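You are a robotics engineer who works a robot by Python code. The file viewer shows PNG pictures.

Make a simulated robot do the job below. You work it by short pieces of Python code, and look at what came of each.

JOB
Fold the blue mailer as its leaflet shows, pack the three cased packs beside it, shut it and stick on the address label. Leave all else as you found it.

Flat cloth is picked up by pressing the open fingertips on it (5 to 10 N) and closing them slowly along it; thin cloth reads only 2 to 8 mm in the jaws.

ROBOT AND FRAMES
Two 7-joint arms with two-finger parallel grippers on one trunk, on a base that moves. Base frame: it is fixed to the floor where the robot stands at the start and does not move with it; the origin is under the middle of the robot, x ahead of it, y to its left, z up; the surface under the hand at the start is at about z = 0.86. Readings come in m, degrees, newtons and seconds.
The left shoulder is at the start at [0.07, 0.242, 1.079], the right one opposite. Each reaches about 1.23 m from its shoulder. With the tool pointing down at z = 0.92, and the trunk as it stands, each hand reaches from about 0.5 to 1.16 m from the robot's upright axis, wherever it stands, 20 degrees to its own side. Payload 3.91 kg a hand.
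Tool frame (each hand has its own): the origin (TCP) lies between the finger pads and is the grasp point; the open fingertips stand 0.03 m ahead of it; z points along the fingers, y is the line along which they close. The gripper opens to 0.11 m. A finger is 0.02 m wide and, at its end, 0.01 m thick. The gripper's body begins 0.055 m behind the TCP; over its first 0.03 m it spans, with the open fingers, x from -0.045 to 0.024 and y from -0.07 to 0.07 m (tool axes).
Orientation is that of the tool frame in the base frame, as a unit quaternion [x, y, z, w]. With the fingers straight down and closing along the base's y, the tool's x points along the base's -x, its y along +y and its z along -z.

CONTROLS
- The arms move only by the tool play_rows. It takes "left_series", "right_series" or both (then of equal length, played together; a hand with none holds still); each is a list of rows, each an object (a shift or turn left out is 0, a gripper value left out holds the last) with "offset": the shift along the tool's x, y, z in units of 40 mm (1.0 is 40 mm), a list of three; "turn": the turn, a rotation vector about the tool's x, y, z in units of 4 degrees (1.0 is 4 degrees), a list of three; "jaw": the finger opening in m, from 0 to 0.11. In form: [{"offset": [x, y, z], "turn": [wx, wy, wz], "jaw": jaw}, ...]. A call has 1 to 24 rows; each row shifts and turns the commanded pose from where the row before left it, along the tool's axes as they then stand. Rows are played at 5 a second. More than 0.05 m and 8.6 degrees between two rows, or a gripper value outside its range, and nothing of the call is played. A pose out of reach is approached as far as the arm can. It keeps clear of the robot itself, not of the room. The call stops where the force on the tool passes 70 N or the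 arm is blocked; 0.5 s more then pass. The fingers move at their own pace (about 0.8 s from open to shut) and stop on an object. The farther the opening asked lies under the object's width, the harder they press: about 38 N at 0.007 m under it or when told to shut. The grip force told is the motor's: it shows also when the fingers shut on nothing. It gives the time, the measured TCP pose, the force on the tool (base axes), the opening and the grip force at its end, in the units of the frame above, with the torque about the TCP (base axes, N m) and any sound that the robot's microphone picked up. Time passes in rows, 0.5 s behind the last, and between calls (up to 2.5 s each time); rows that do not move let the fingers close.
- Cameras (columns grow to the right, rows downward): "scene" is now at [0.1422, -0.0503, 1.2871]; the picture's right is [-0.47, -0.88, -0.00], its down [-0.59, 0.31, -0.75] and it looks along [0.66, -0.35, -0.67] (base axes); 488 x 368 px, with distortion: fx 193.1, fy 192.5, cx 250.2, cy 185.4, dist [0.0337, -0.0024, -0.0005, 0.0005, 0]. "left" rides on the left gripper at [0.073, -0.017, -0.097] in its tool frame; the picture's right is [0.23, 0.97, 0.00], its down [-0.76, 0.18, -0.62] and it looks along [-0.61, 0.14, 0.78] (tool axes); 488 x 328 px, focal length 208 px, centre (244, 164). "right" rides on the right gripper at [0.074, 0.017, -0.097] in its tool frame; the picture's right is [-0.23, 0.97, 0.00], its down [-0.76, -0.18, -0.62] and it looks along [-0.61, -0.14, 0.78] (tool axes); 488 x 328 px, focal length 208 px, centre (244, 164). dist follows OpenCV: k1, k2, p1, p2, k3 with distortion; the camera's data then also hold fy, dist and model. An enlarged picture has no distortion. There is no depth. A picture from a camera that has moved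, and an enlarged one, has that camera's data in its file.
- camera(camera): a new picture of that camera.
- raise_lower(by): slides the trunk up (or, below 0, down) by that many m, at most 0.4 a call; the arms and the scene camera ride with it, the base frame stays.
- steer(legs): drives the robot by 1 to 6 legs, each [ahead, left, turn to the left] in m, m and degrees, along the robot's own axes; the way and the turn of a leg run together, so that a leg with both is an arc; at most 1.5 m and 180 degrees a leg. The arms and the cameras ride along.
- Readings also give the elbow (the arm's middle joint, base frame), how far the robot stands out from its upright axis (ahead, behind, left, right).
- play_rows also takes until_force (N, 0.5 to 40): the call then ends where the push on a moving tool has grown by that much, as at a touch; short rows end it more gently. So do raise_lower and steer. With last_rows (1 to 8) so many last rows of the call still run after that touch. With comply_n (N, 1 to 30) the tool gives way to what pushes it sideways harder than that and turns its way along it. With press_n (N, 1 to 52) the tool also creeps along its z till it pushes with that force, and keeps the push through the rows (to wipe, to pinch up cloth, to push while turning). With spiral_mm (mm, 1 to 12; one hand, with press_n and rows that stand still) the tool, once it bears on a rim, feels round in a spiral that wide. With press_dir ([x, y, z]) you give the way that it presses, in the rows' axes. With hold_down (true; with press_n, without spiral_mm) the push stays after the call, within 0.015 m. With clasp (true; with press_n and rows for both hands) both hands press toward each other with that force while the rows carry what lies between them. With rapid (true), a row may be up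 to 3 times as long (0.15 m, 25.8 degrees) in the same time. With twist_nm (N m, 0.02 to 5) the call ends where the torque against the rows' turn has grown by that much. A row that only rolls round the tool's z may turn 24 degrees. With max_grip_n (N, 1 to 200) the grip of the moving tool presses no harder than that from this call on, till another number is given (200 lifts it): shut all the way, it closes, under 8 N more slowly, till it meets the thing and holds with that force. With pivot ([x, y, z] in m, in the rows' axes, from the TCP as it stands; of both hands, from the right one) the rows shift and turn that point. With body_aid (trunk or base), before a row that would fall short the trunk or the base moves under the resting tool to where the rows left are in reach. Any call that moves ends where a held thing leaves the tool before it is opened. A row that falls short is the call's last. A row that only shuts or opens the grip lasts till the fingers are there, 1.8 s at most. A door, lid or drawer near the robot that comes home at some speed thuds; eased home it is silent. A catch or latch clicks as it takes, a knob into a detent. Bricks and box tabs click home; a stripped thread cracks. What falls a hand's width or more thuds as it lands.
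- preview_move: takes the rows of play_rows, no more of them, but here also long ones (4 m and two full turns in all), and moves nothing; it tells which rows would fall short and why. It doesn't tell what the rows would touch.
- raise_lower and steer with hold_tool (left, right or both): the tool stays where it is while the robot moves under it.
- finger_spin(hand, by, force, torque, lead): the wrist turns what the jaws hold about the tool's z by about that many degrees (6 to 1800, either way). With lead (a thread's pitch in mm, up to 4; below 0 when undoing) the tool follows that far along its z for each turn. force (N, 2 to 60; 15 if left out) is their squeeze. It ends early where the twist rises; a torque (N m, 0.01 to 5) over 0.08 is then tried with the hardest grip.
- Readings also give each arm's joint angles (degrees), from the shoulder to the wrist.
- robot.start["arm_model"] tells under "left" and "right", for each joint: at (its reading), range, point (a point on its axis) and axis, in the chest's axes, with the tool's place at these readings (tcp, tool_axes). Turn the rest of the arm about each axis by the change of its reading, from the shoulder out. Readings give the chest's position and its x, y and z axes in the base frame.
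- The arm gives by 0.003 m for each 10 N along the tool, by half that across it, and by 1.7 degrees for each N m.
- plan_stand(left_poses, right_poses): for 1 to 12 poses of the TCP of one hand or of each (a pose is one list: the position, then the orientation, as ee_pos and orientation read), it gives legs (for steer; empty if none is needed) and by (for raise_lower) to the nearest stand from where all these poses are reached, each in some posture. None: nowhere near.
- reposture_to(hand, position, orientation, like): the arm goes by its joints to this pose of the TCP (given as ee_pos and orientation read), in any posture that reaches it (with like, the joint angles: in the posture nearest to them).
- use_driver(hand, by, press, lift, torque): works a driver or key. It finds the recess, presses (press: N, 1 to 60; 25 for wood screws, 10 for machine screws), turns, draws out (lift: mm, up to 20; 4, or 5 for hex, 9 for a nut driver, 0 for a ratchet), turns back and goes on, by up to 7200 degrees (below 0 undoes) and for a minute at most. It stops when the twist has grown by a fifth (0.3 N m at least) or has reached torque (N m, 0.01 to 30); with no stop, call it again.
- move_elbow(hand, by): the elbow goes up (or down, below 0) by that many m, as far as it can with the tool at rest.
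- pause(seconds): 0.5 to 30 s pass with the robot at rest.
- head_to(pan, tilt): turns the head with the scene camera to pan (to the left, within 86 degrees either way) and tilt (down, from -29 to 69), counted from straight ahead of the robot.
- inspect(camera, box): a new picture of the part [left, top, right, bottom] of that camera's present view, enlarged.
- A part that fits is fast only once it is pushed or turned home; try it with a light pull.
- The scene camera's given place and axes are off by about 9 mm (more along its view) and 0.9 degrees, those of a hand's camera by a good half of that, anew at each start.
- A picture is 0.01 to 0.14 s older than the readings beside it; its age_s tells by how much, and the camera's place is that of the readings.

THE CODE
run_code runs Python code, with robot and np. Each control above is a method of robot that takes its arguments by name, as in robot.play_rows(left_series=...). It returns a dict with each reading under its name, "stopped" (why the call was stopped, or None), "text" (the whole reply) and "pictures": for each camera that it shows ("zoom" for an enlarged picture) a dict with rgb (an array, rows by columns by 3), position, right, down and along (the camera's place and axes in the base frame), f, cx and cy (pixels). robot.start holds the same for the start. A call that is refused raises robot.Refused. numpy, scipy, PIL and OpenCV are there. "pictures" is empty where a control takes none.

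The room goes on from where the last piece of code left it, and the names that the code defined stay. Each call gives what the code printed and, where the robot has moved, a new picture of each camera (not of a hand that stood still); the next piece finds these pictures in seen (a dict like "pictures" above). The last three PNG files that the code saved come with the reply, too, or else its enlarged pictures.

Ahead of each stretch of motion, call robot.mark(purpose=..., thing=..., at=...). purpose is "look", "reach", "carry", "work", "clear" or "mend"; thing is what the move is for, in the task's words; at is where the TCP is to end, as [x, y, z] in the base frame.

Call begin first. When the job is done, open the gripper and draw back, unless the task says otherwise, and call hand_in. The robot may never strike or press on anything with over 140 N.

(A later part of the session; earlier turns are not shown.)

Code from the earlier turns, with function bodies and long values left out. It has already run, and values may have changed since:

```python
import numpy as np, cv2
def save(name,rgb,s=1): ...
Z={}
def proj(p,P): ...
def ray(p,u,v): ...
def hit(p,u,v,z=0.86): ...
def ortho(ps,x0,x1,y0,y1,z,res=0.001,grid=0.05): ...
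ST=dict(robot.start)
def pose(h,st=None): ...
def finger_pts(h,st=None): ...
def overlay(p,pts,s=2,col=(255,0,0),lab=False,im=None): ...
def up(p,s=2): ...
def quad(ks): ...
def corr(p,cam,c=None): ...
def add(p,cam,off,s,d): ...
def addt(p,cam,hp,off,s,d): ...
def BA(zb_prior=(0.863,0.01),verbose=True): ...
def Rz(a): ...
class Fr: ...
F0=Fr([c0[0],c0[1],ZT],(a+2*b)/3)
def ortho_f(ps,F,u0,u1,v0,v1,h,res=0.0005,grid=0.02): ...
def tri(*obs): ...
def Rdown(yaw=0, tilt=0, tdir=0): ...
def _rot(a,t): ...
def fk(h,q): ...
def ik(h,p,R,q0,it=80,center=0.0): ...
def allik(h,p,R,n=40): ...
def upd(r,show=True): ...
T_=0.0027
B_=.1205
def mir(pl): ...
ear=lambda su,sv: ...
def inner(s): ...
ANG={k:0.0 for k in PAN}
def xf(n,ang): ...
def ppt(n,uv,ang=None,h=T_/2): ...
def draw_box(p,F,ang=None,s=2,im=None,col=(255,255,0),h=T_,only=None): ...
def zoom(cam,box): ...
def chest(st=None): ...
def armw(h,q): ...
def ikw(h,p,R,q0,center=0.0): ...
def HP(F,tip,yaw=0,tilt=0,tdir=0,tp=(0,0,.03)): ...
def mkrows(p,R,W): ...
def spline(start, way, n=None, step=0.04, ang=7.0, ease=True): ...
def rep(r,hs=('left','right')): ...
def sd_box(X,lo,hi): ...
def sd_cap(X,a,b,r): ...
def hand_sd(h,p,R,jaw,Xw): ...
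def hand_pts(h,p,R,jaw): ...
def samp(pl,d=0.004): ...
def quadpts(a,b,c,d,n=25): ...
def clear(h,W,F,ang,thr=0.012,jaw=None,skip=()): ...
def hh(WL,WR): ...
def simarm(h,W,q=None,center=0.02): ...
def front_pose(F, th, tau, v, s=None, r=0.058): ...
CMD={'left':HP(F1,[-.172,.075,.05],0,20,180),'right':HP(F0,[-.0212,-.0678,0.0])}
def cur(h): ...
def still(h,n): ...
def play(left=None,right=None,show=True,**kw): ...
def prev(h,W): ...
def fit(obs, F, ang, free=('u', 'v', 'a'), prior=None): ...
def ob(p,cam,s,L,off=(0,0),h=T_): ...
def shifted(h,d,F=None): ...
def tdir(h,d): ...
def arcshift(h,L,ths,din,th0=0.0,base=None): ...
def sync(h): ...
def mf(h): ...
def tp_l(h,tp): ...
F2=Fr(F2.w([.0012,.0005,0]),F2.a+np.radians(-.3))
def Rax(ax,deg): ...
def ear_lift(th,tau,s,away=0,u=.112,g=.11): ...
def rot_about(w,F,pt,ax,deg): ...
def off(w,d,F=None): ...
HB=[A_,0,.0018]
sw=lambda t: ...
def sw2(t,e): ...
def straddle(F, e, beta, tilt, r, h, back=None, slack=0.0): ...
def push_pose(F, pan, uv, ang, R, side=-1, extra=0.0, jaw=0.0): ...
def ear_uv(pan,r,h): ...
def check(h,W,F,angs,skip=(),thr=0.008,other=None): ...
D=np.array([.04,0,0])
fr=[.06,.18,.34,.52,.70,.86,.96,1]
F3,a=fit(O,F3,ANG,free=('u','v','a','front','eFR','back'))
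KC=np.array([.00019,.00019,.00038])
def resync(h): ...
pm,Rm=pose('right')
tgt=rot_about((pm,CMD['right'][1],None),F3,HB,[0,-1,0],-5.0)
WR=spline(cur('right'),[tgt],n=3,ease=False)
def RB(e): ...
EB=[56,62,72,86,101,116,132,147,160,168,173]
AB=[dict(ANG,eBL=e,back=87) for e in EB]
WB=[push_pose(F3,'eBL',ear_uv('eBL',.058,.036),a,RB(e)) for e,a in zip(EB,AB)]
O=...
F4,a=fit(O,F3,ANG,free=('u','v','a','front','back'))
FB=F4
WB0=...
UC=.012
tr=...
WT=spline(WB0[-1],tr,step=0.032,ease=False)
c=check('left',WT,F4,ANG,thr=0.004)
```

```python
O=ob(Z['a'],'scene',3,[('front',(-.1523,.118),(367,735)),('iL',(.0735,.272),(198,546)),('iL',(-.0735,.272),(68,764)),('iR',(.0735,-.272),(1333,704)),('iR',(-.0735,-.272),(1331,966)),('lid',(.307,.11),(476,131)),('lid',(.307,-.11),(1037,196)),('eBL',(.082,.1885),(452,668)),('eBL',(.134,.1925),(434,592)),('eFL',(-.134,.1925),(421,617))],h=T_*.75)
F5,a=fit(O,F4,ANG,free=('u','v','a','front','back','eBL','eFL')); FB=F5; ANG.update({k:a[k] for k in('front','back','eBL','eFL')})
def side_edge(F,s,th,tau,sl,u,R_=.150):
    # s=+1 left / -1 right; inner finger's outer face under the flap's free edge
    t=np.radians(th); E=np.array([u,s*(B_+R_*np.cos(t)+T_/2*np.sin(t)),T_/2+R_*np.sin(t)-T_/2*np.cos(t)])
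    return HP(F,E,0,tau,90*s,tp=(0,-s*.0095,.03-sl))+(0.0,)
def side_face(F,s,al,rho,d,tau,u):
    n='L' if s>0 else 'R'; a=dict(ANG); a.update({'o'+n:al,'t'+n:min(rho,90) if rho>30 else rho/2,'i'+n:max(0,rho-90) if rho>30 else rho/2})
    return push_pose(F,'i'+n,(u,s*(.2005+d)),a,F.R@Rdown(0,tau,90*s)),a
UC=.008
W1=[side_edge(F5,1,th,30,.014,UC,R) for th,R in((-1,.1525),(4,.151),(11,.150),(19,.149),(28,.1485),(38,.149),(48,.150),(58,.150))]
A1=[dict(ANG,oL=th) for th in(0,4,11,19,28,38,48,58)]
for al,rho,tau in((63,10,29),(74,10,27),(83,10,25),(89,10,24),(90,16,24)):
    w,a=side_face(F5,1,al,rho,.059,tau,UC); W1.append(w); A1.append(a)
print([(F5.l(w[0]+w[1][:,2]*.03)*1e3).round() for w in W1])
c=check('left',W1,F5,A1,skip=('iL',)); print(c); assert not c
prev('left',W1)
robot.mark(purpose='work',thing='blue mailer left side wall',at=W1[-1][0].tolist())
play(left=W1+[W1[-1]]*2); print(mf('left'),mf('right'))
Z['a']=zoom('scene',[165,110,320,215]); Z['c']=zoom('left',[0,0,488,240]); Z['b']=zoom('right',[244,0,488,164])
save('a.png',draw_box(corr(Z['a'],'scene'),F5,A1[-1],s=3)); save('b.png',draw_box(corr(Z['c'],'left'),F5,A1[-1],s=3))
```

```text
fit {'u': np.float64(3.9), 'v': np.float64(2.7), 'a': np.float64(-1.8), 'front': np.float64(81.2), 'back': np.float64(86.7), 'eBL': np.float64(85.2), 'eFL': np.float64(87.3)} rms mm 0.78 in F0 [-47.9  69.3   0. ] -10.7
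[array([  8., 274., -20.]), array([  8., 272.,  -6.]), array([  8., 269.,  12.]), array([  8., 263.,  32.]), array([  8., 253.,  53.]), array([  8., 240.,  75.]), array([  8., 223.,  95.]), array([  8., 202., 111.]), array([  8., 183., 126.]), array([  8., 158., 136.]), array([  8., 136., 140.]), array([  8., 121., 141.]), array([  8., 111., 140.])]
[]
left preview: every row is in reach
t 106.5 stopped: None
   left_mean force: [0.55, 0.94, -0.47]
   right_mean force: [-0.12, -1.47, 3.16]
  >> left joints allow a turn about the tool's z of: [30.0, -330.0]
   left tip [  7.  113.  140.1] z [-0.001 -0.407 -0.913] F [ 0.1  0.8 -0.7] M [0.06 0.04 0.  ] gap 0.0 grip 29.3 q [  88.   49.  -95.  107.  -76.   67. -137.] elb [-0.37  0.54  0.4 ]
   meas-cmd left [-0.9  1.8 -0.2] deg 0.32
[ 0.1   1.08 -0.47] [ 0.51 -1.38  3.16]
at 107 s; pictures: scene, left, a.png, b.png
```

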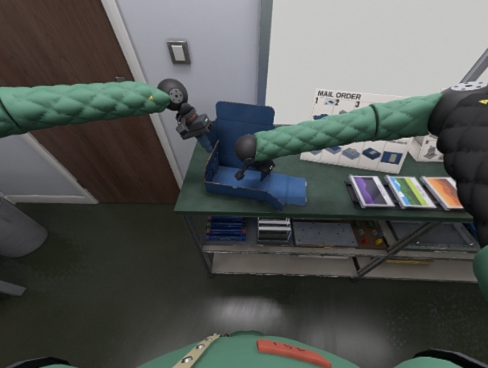

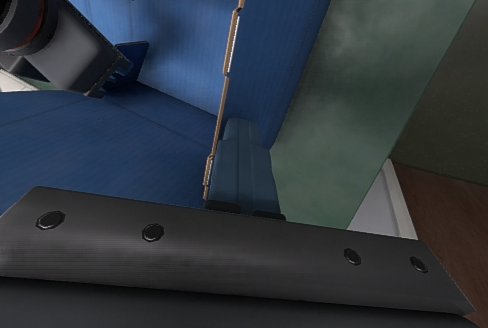

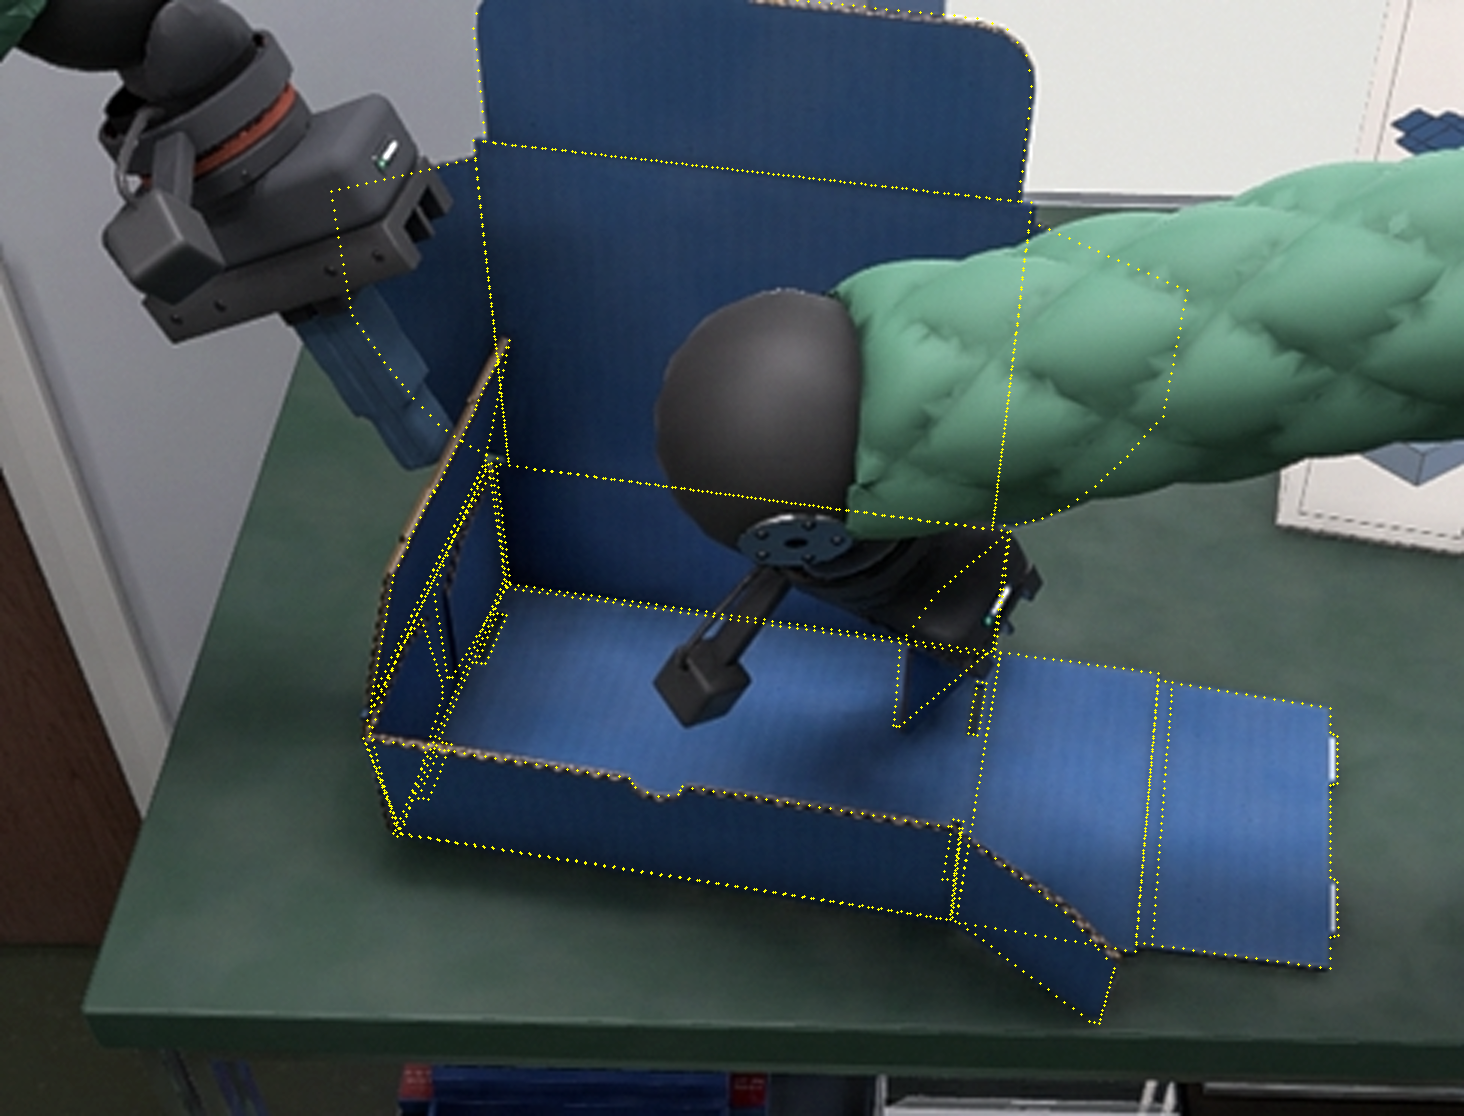

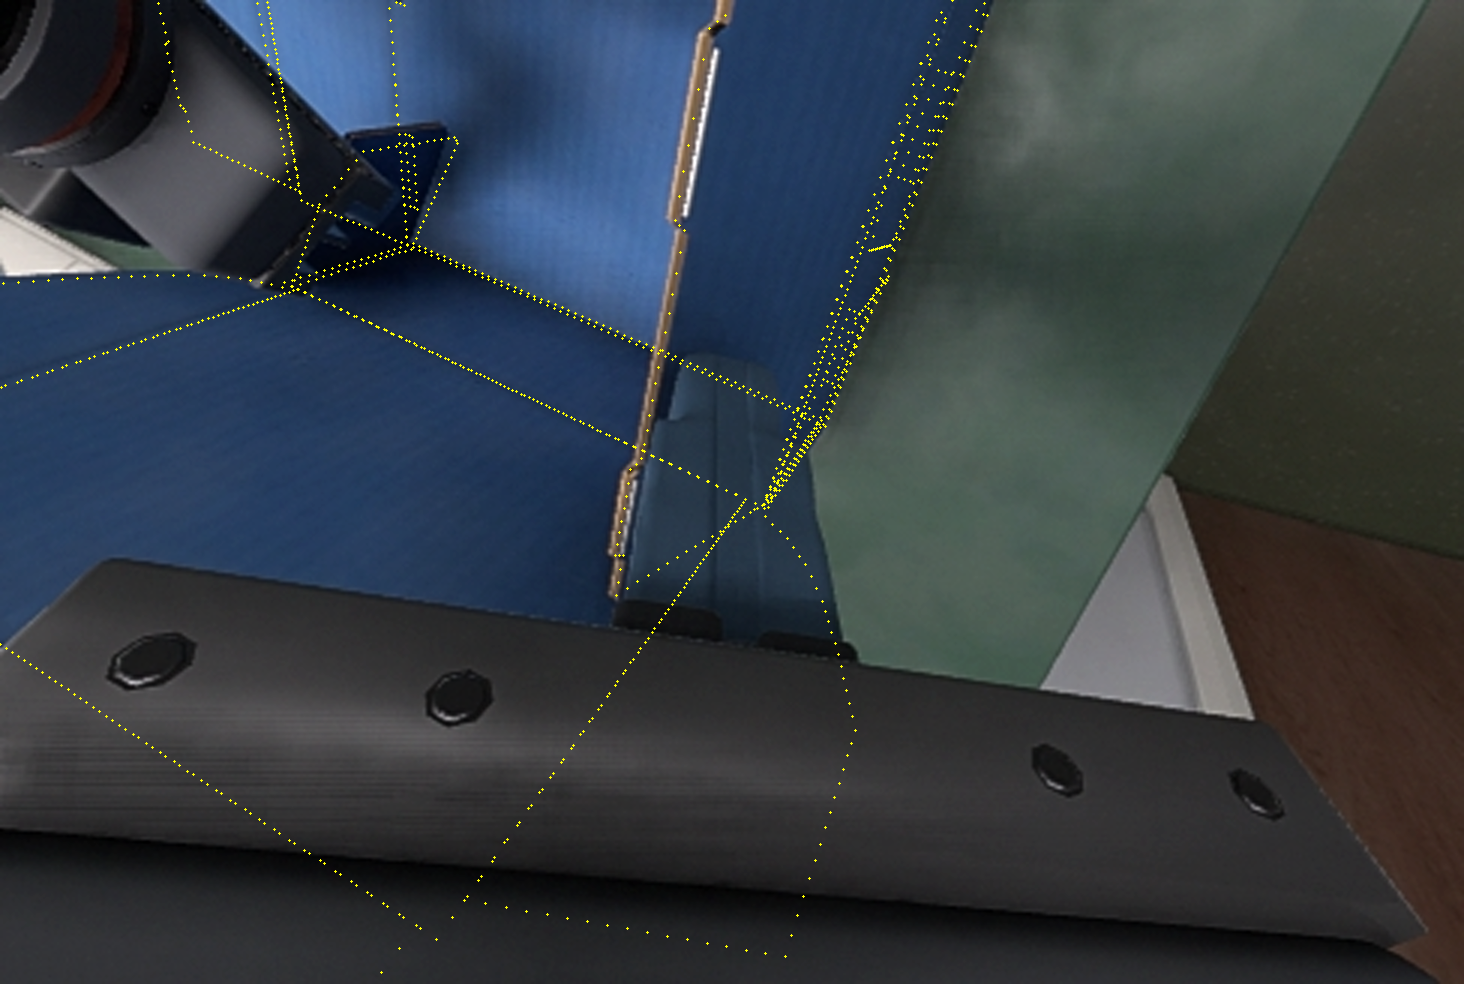

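```python
def roll_pose(F,s,rho,d,tau,u,g=None,gapA=0.0005,r1=None,al=90):
    n='L' if s>0 else 'R'; a=dict(ANG); r1=(min(rho*0.75,90) if r1 is None else r1); a.update({'o'+n:al,'t'+n:r1,'i'+n:rho-r1})
    Rp,_=xf('i'+n,a); nn=-Rp[:,2]; X=ppt('i'+n,(u,s*(.2005+d)),a)+nn*T_/2
    Rl=Rdown(0,tau,90*s); ty=Rl[:,1]*s   # toward the outer finger
    Bi=X-ty*0+np.zeros(3)
    k=max(0.0,(ty@nn))*0.008   # outer corner of the inner finger leads
    Bi=X+ (ty*0.008 if ty@nn>0 else 0)*1.0
    if g is None: g=(B_+T_/2+gapA-s*Bi[1])/(s*ty[1])
    tip=Bi+ty*g/2
    return (F.w(tip-Rl[:,2]*.03),F.R@Rl,float(g)),a
S2=[(22,25,.008),(27,26,.02),(33,27,.034),(40,28,.048),(48,29,.061),(57,29,.072),(67,29,.077),(77,29,.077),(86,28,None),(93,26,None)]
W2=[];A2=[]
for rho,tau,g in S2:
    w,a=roll_pose(F5,1,rho,.054,tau,UC,g); W2.append(w); A2.append(a)
for w,a in zip(W2,A2): print(a['tL']+a['iL'],round(w[2],3),(F5.l(w[0]+w[1]@[0,-w[2]/2,.03])*1e3).round(),(F5.l(w[0]+w[1]@[0,w[2]/2,.03])*1e3).round(),clear('left',w,F5,a,0.006),hh(w,cur('right')))
prev('left',W2)
```

```text
22.0 0.008 [  8. 107. 128.] [  8. 114. 125.] {'f-:iL': -1.0} 92
27.0 0.02 [  8. 102. 126.] [  8. 120. 117.] {'f-:iL': -0.9} 94
33.0 0.034 [  8.  97. 123.] [  8. 127. 108.] {'f-:iL': -0.9} 92
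40.0 0.048 [  8.  91. 119.] [  8. 133.  96.] {'f-:iL': -0.7} 87
48.0 0.061 [  8.  84. 113.] [  8. 138.  84.] {'f-:iL': -0.4} 82
57.0 0.072 [  8.  79. 106.] [  8. 142.  71.] {'f-:iL': -0.1} 78
67.0 0.077 [  8.  66. 101.] [  8. 134.  64.] {'f-:iL': 0.2} 68
77.0 0.077 [ 8. 63. 92.] [  8. 130.  54.] {'f+:eBL': 4.5, 'f-:iL': 0.5} 67
86.0 0.07 [ 8. 61. 83.] [  8. 122.  50.] {'f+:eBL': -2.2, 'f+:oL': 0.6, 'f-:iL': 0.7} 68
93.0 0.069 [ 8. 60. 76.] [  8. 122.  45.] {'f+:eBL': -2.2, 'f+:oL': 0.5, 'f-:iL': 0.8} 70
left preview: every row is in reach
at 107 s; pictures: scene
```

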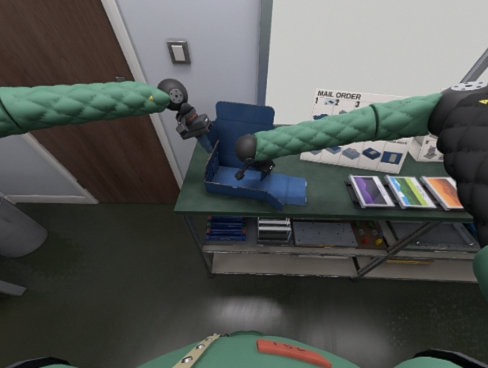

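```python
ANG.update(eBL=90,eFL=90,oL=90)
robot.mark(purpose='work',thing='blue mailer left inner wall',at=HP(F5,[UC,.1175,.025])[0].tolist())
play(left=W2+[W2[-1]]*2); print(mf('left'),mf('right'))
a=dict(A2[-1],eBL=90,eFL=90)
Z['a']=zoom('scene',[190,140,265,200]); Z['c']=zoom('left',[60,0,400,230]); Z['b']=zoom('right',[244,0,488,164])
save('a.png',np.hstack([np.clip(up(Z['a'])*1.5,0,255),draw_box(corr(Z['a'],'scene'),F5,a)])); save('b.png',np.hstack([np.clip(up(Z['c'])*1.3,0,255),draw_box(corr(Z['c'],'left'),F5,a)]))
```

```text
t 109.0 stopped: None
   left_mean force: [0.23, 0.48, 2.34]
   right_mean force: [-0.58, -1.07, 2.23]
  >> left joints allow a turn about the tool's z of: [30.0, -330.0]
   left tip [ 7.7 93.3 62.4] z [ 0.    -0.445 -0.896] F [-0.6  0.7  2.1] M [-0.09 -0.03  0.  ] gap 0.0693 grip 0.7 q [  83.   47.  -97.  106.  -79.   61. -139.] elb [-0.36  0.53  0.36]
   meas-cmd left [-0.3  2.1  1.8] deg 0.40
[0.01 0.53 2.34] [-0.08 -1.21  2.23]
at 109 s; pictures: scene, left, a.png, b.png
```

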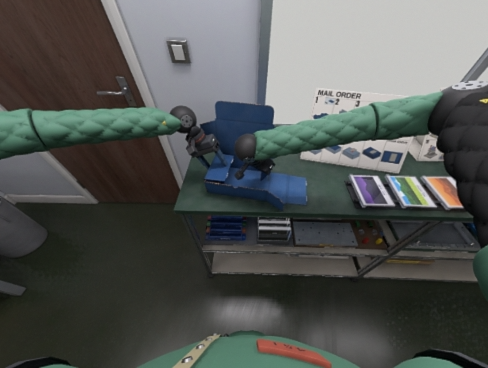

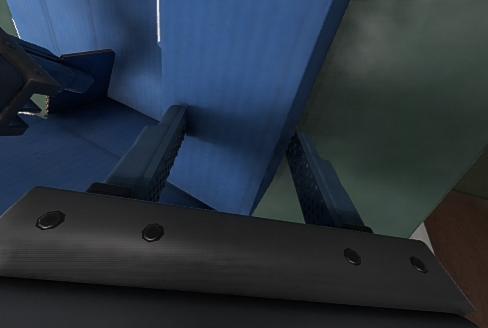

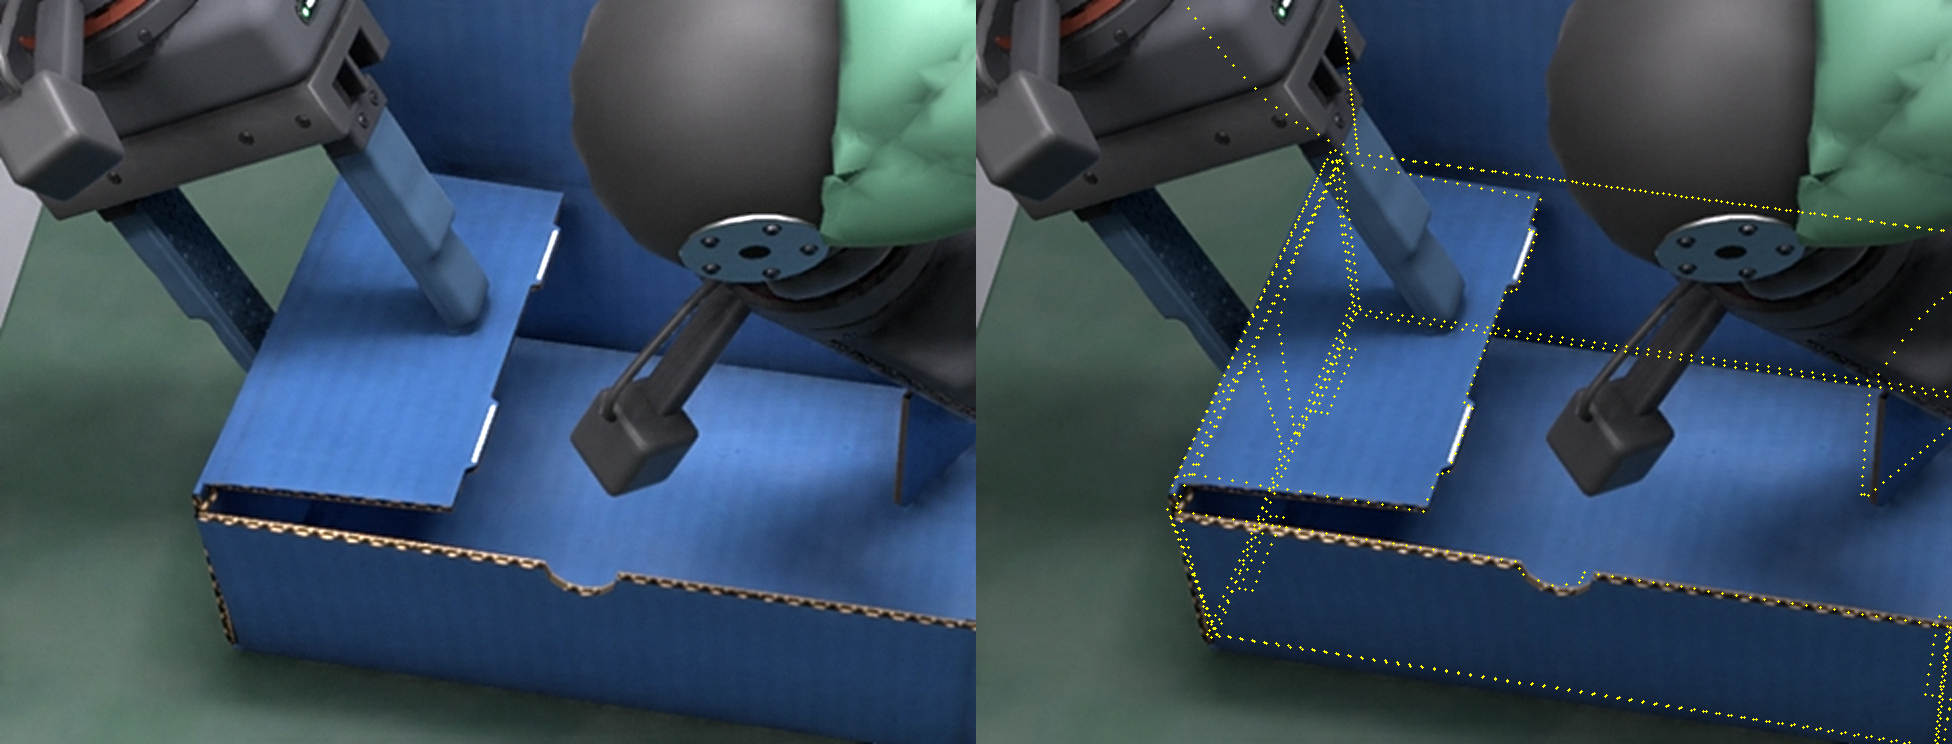

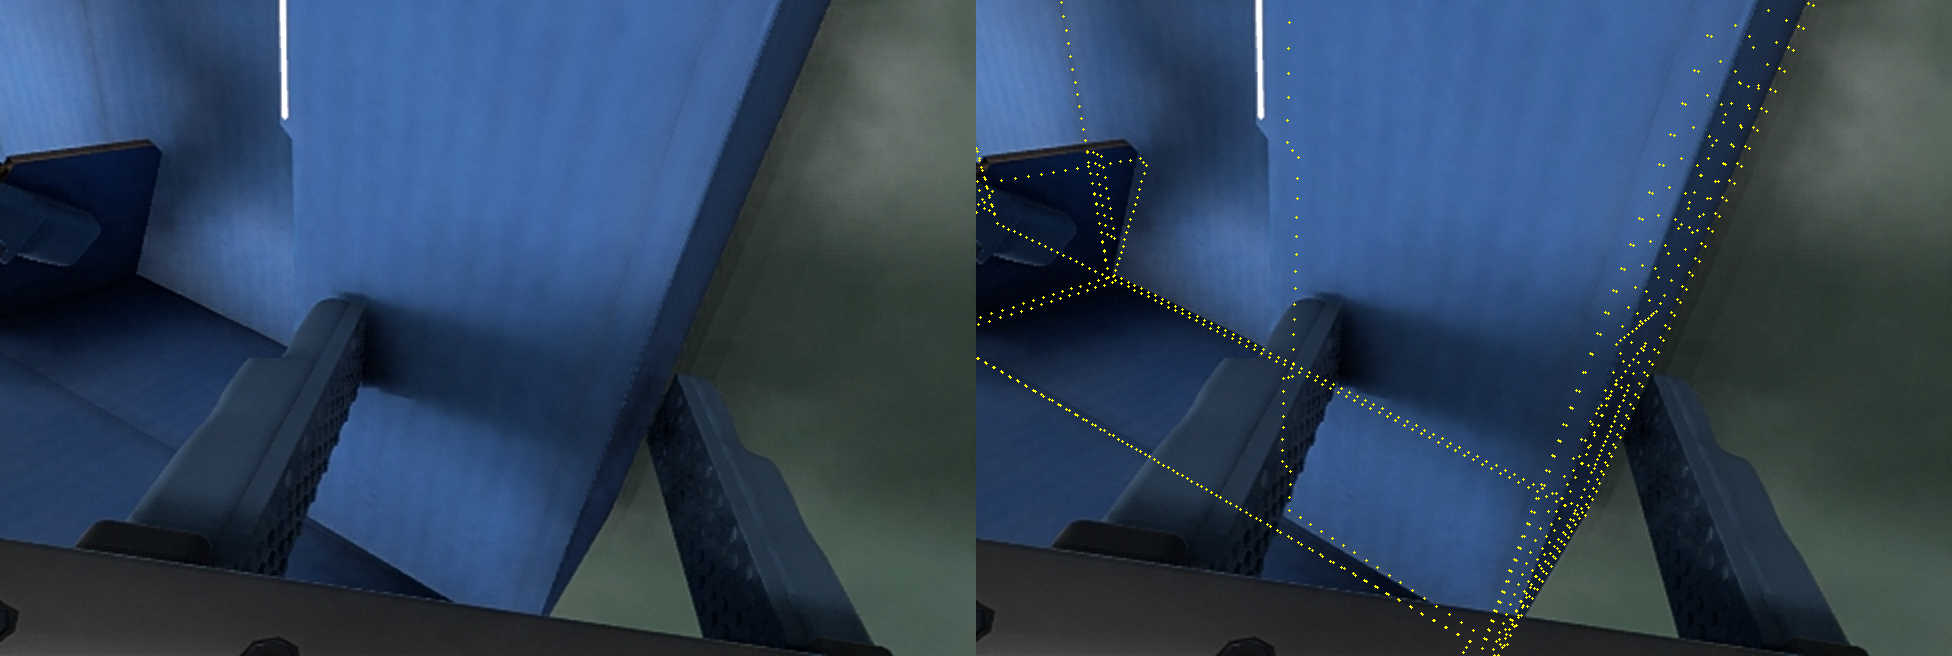

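```python
def bright(p,s=2,g=0.6): return (255*(up(p,s)/255.)**g).astype(np.uint8)
Z['a']=zoom('scene',[200,170,232,194]); Z['c']=zoom('left',[180,140,330,240])
save('a.png',np.hstack([bright(Z['a'])[:656],bright(Z['c'])]))
a=dict(a,tL=80,iL=12)
save('b.png',draw_box(corr(Z['a'],'scene'),F5,a,s=3,im=bright(Z['a'],3),only=('eFL','front','tL','iL')))
```

```text
at 109 s; pictures: a.png, b.png
```

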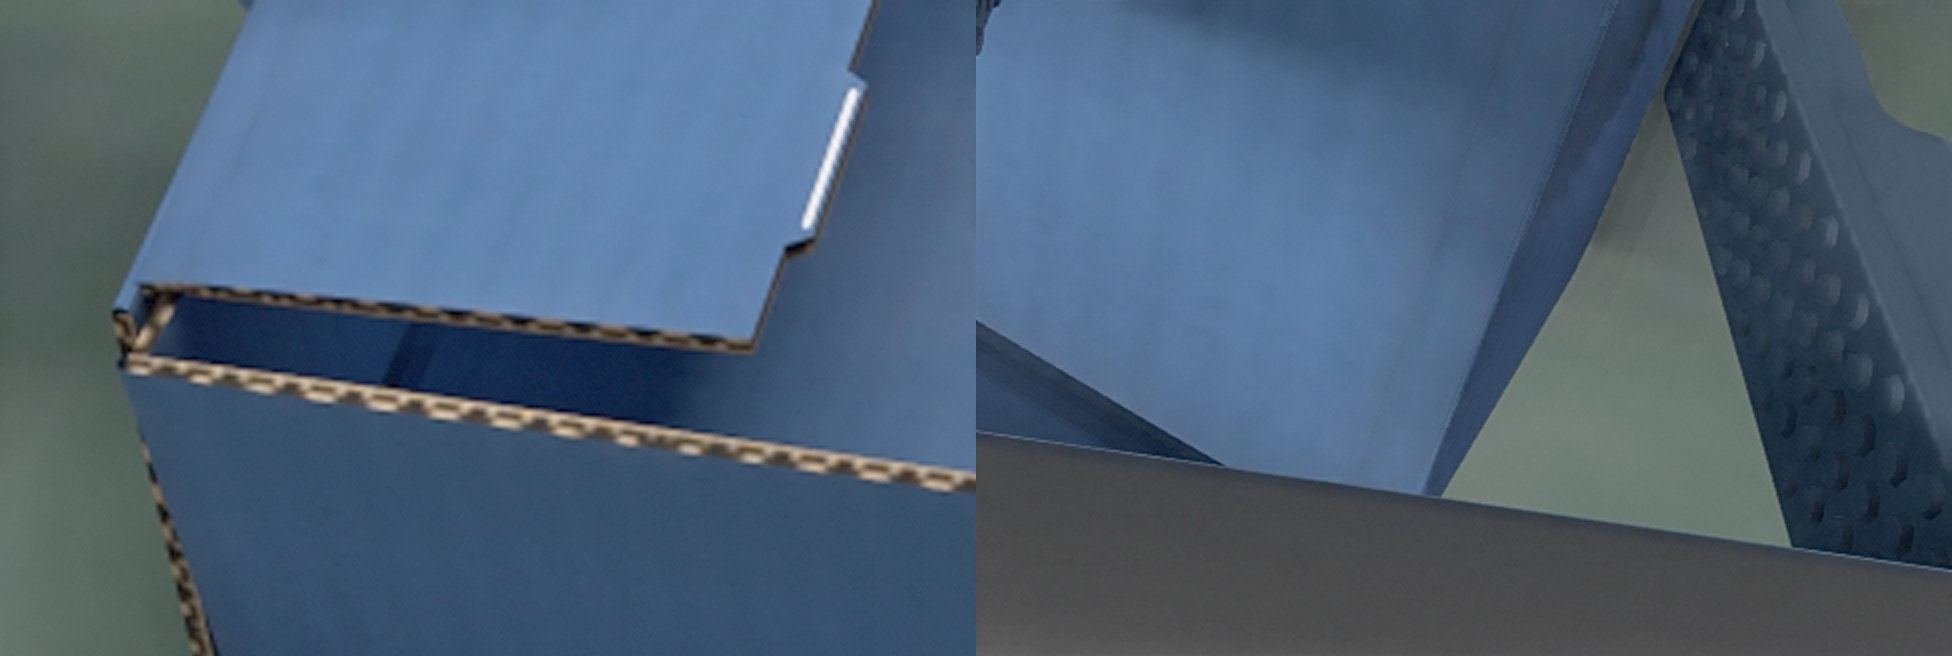

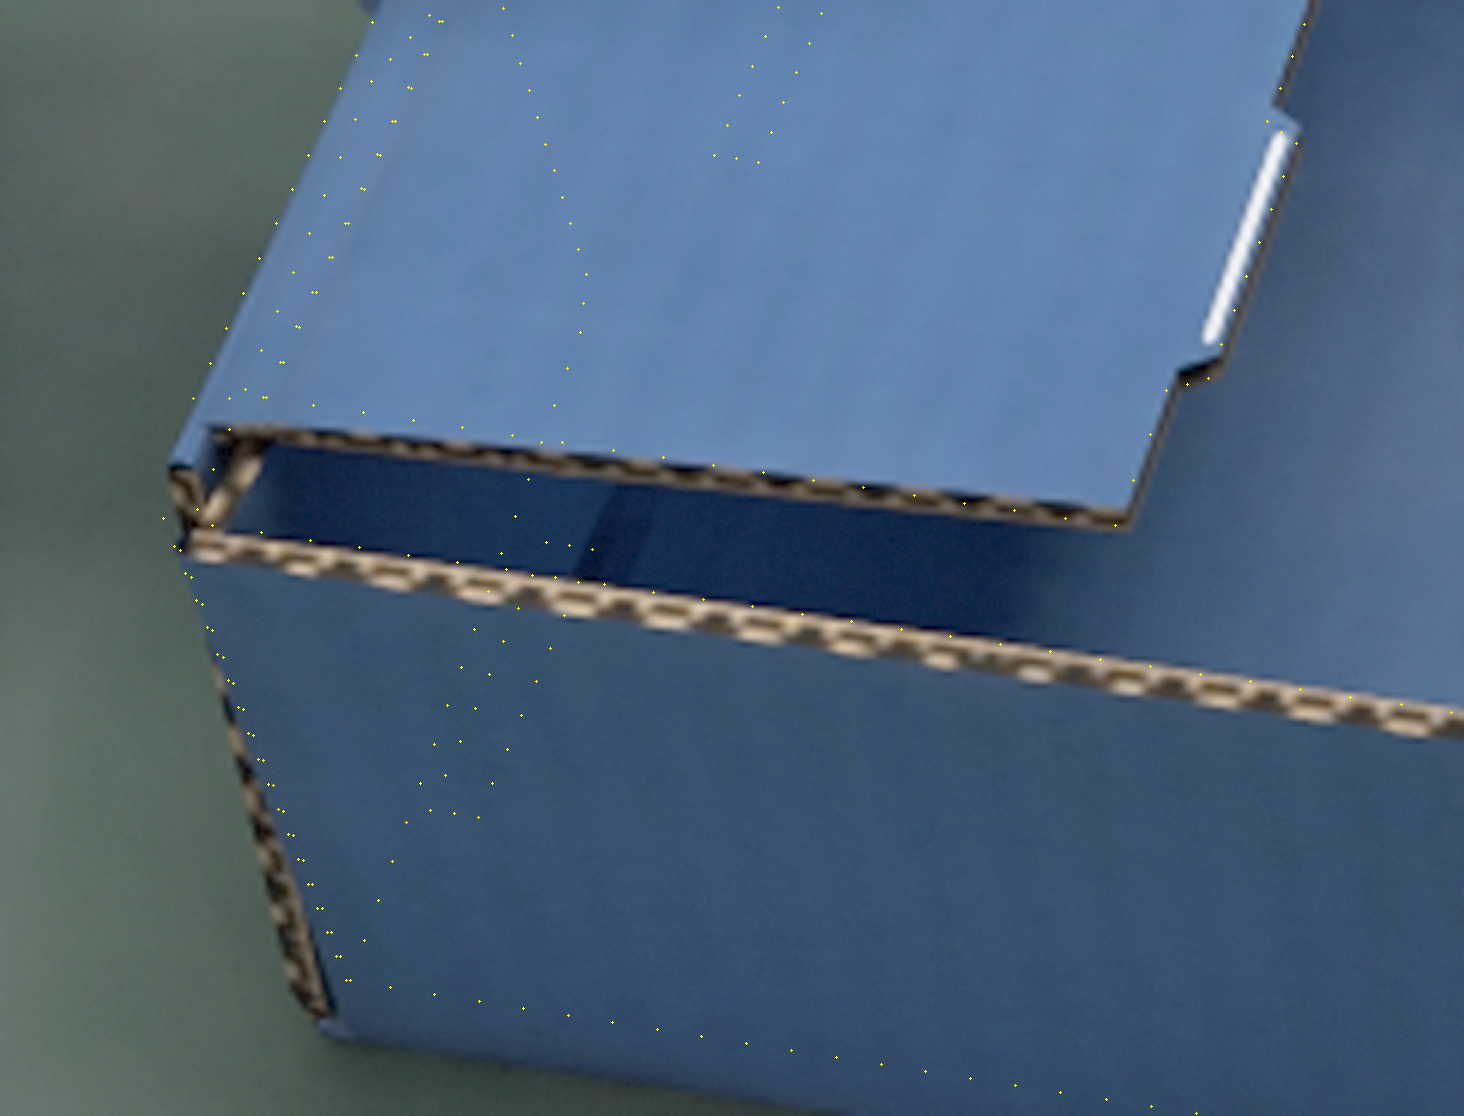

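```python
resync('left'); F5=Fr(F5.w([0,-.001,0]),F5.a); FB=F5
W3=[];A3=[]
for rho,tau in((99,24),(107,20),(116,16),(125,11),(134,7),(143,3),(150,1),(154,0)):
    w,a=roll_pose(F5,1,rho,.053,tau,UC,None,gapA=0,r1=min(rho-12,95)); W3.append(w); A3.append(a)
for w,a in zip(W3,A3): print(a['tL']+a['iL'],round(w[2],3),(F5.l(w[0]+w[1]@[0,-w[2]/2,.03])*1e3).round(),(F5.l(w[0]+w[1]@[0,w[2]/2,.03])*1e3).round(),clear('left',w,F5,a,0.006,skip=('iL','oL','eBL','eFL')),hh(w,cur('right')))
assert min(hh(w,cur('right')) for w in W3)>10
play(left=W3+[W3[-1]]*2); print(mf('left'),mf('right'))
a=A3[-1]
Z['a']=zoom('scene',[195,145,260,200]); Z['c']=zoom('left',[100,0,400,220])
save('a.png',np.hstack([bright(Z['a'])[:656],bright(Z['c'])])); save('b.png',np.hstack([draw_box(corr(Z['a'],'scene'),F5,a)[:656],draw_box(corr(Z['c'],'left'),F5,a)]))
```

```text
99 0.066 [ 8. 61. 68.] [  8. 122.  41.] {} 74
107 0.063 [ 8. 63. 60.] [  8. 122.  39.] {} 71
116 0.058 [ 8. 66. 52.] [  8. 122.  36.] {} 65
125 0.053 [ 8. 70. 45.] [  8. 122.  35.] {} 59
134 0.047 [ 8. 75. 38.] [  8. 122.  33.] {'f+:tL': 5.1} 55
143 0.041 [ 8. 81. 33.] [  8. 122.  31.] {'f+:tL': 2.3} 51
150 0.035 [ 8. 86. 29.] [  8. 122.  28.] {'f+:tL': 0.8} 50
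154 0.032 [ 8. 90. 27.] [  8. 122.  27.] {'f+:tL': -0.0} 50
t 111.2 stopped: stopped in row 9 (left hand): the held thing left the tool; the commanded pose is now the measured one
  >> left joints allow a turn about the tool's z of: [40.0, -300.0]
  >> stopped in row 9 (left hand): the held thing left the tool; the commanded pose is now the measured one
   left tip [  8.6 104.4  29.1] z [ 0.006 -0.007 -1.   ] F [-0.6 -1.7  1. ] M [-0.06 -0.03  0.05] gap 0.0352 grip 0.9 q [  90.   39. -107.  106.  -96.   73. -122.] elb [-0.3   0.48  0.4 ]
   meas-cmd left [-0.1 -0.3  0.4] deg 0.79
[0.01 0.53 2.34] [-0.08 -1.21  2.23]
at 112 s; pictures: scene, left, a.png, b.png
```

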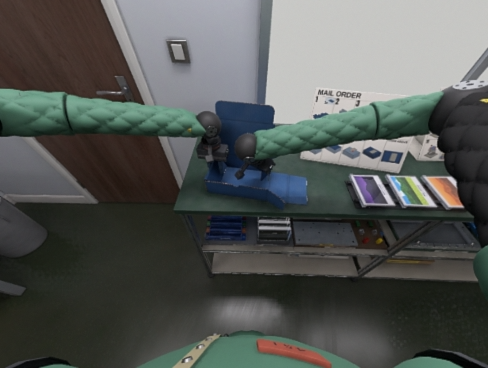

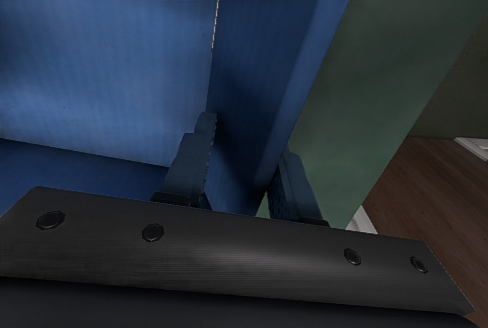

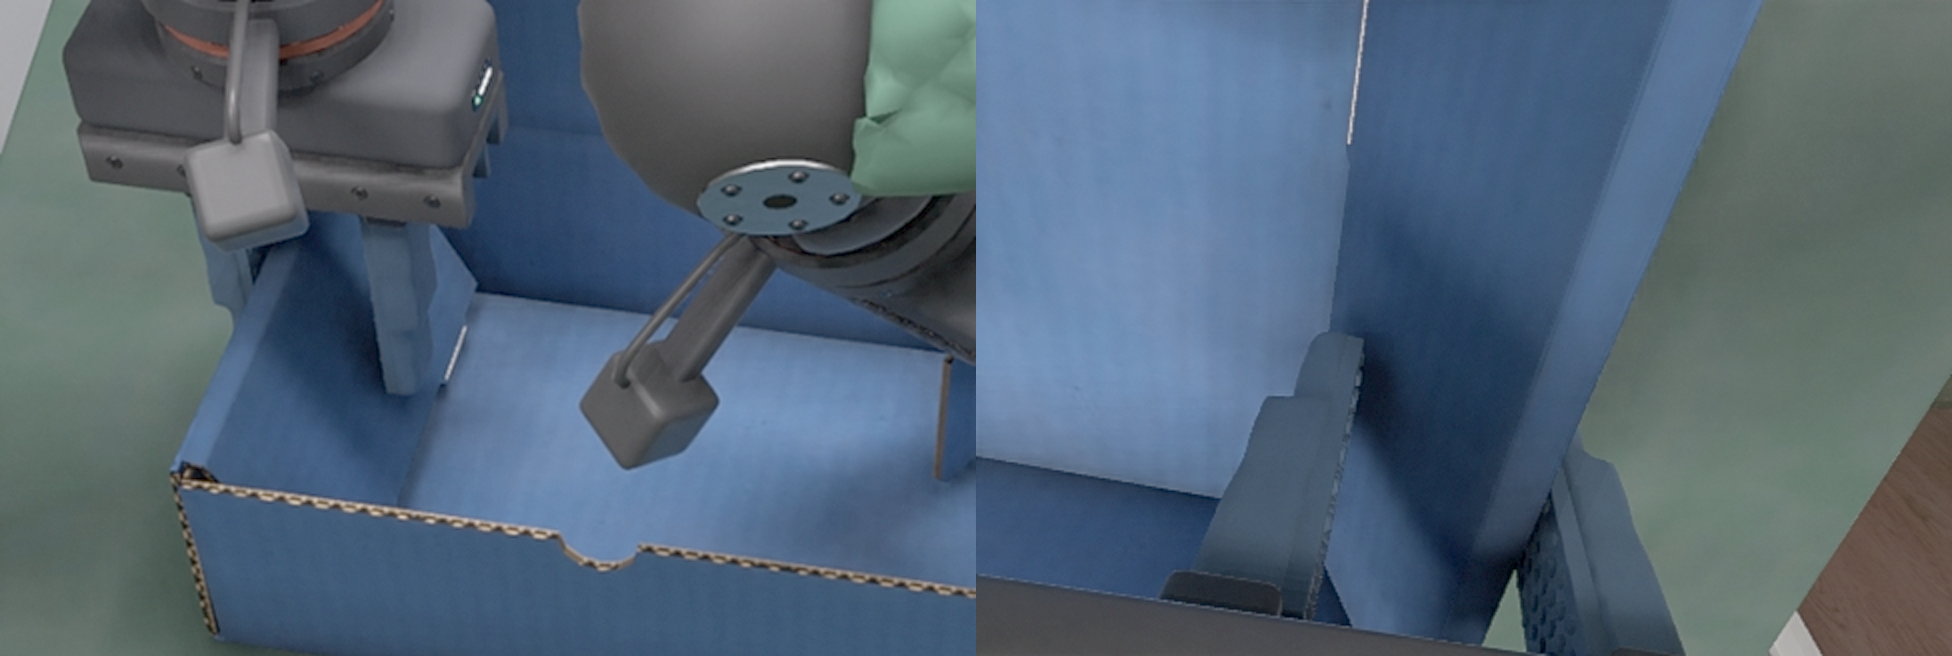

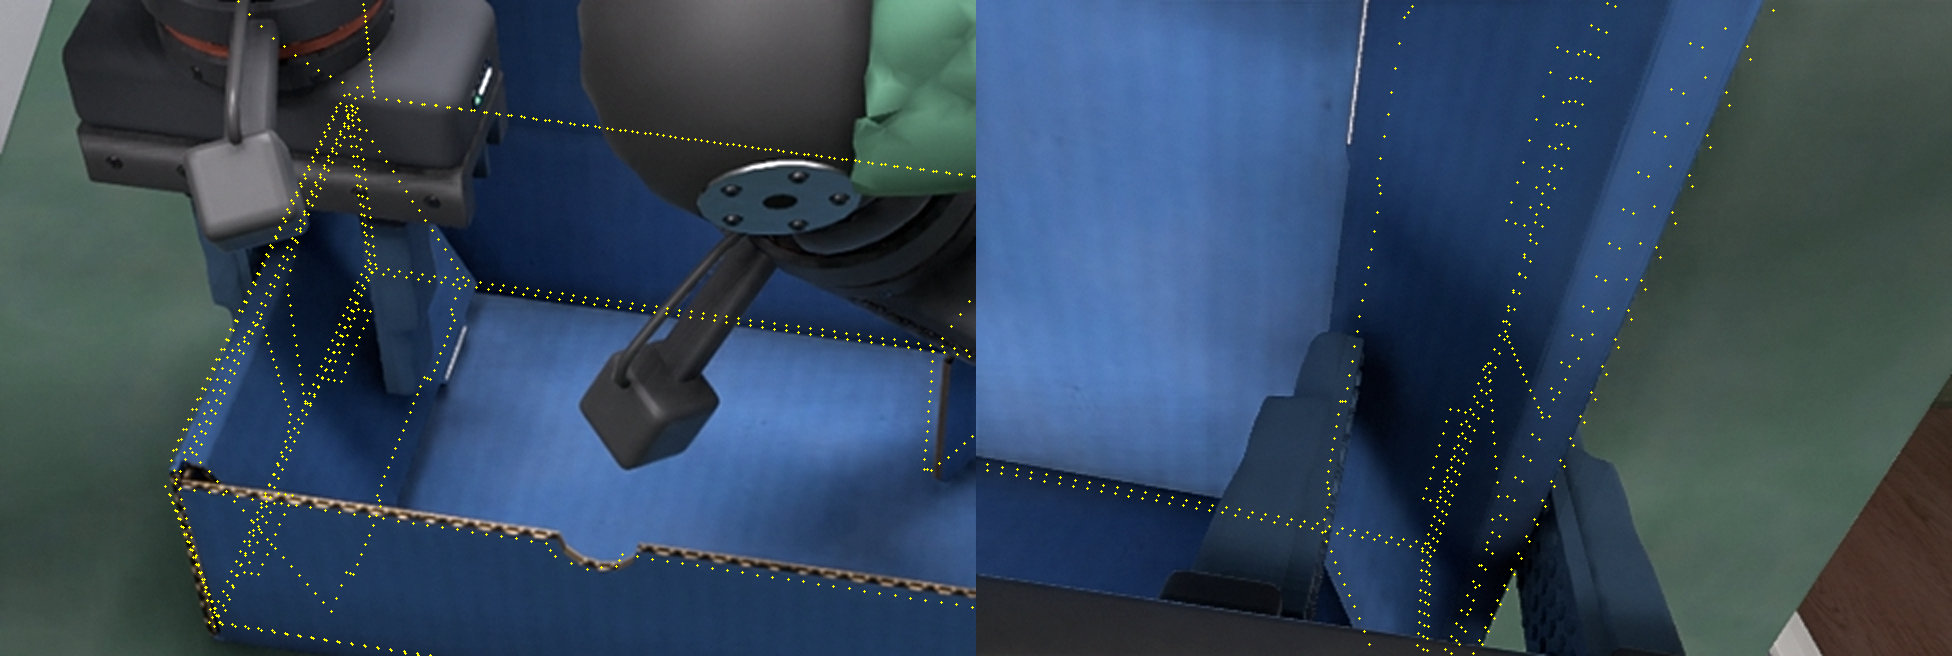

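```python
sync('left'); CMD['left']=(CMD['left'][0],F5.R@Rdown(0))
W=[HP(F5,[UC,.1215-max(g,.009)/2,h])+(g,) for g,h in((.030,.027),(.025,.025),(.020,.024),(.015,.023),(.011,.022),(.007,.022))]
r=play(left=W+[W[-1][:2]+(None,)]*3); print(r['text'])
Z['a']=zoom('scene',[195,145,260,200]); Z['c']=zoom('left',[100,0,400,220])
save('a.png',np.hstack([bright(Z['a'])[:656],bright(Z['c'])]))
```

```text
t 113.4 stopped: None
   left_mean force: [-3.2, -7.57, 16.78]
   right_mean force: [0.48, 2.92, 1.84]
  >> left joints allow a turn about the tool's z of: [40.0, -300.0]
   left tip [  8.2 110.1  28.9] z [ 0.007 -0.033 -0.999] F [-0.7 -8.9 16.3] M [-0.71 -0.1   0.14] gap 0.0181 grip 29.9 q [  89.   40. -107.  106.  -95.   72. -124.] elb [-0.31  0.49  0.4 ]
   meas-cmd left [ 0.  -5.9  6.9] deg 2.04
t: 113.4
left_ee_pos: [0.679, 0.2604, 0.9189]
left_orientation: [0.21, 0.978, -0.017, 0.0]
left_contact_force: [-4.4, -7.8, 16.3]
left_mean force: [-3.2, -7.57, 16.78]
left_moment: [-0.69, 0.21, 0.14]
left_finger_gap: 0.0181
left_grasp_force: 29.9
left_joint angles: [89.4, 40.2, -106.7, 106.1, -95.0, 71.8, -124.2]
left_elbow: [0.5541, 0.7358, 1.2617]
right_ee_pos: [0.6118, 0.0672, 0.9263]
right_orientation: [0.415, 0.869, -0.128, 0.239]
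right_contact_force: [-0.6, 1.8, 1.6]
right_mean force: [0.48, 2.92, 1.84]
right_moment: [0.07, 0.08, 0.12]
right_finger_gap: 0.0021
right_grasp_force: 38.3
right_joint angles: [88.5, 29.4, -108.9, 113.1, 55.2, -91.8, 126.6]
right_elbow: [0.3624, -0.2896, 1.2492]
left joints allow a turn about the tool's z of: [40.0, -300.0]
trunk travel left (down, up): [-0.72, 0.22]
robot x, y, heading: [-0.0682, 0.3019, -13.3]
stands out: [0.798, 0.27, 0.654, 0.564]
chest position: [-0.0594, 0.2994, 1.2733]
chest axes: [[0.9728, -0.2315, -0.0088], [0.2316, 0.9728, -0.0001], [0.0086, -0.002, 1.0]]
head pan, tilt: [0.0, 48.0]
at 113 s; pictures: scene, left, a.png
```

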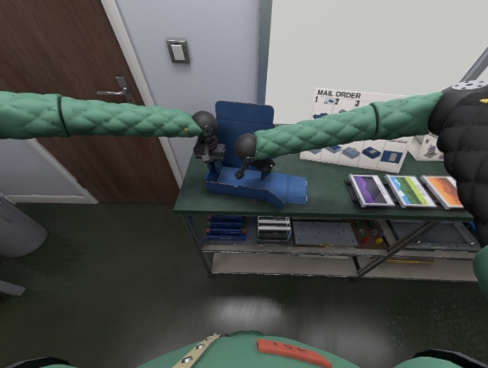

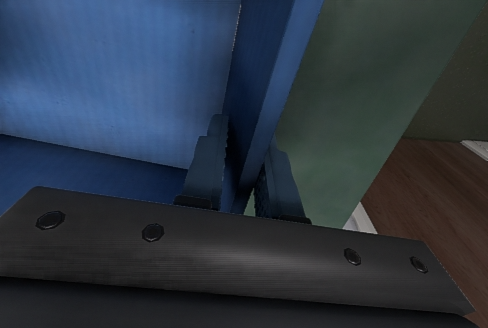

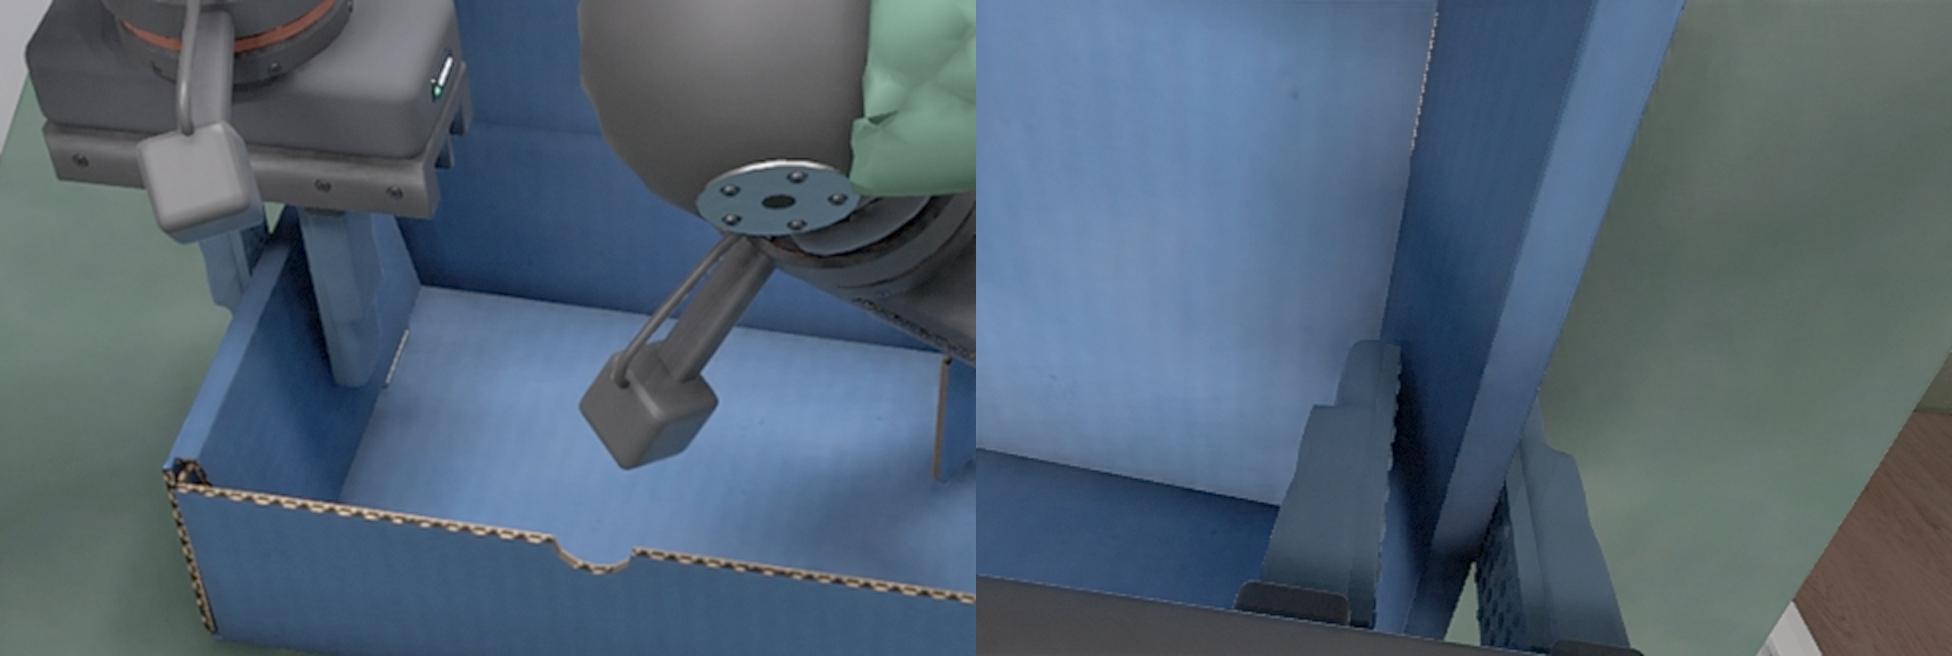

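```python
W=[shifted('left',[0,0,d]) for d in(.004,.007,.0085)]
r=play(left=W+[W[-1]]*3); print(mf('left'),mf('right'))
Z['a']=zoom('scene',[195,145,260,200]); Z['c']=zoom('left',[100,0,400,220])
save('a.png',np.hstack([bright(Z['a'])[:656],bright(Z['c'])]))
```

```text
t 114.9 stopped: None
   left_mean force: [-0.07, -2.7, 1.15]
   right_mean force: [0.11, 2.61, 1.31]
  >> left joints allow a turn about the tool's z of: [40.0, -300.0]
   left tip [  8.  115.3  31.6] z [ 0.006 -0.015 -1.   ] F [ 0.7 -2.1  1.5] M [-0.08 -0.17  0.03] gap 0.0098 grip 18.0 q [  90.   40. -107.  106.  -95.   73. -124.] elb [-0.31  0.49  0.4 ]
   meas-cmd left [-0.1 -1.2  1.1] deg 1.32
[ 1.07 -2.48  1.15] [-1.    2.41  1.31]
at 115 s; pictures: scene, left, a.png
```

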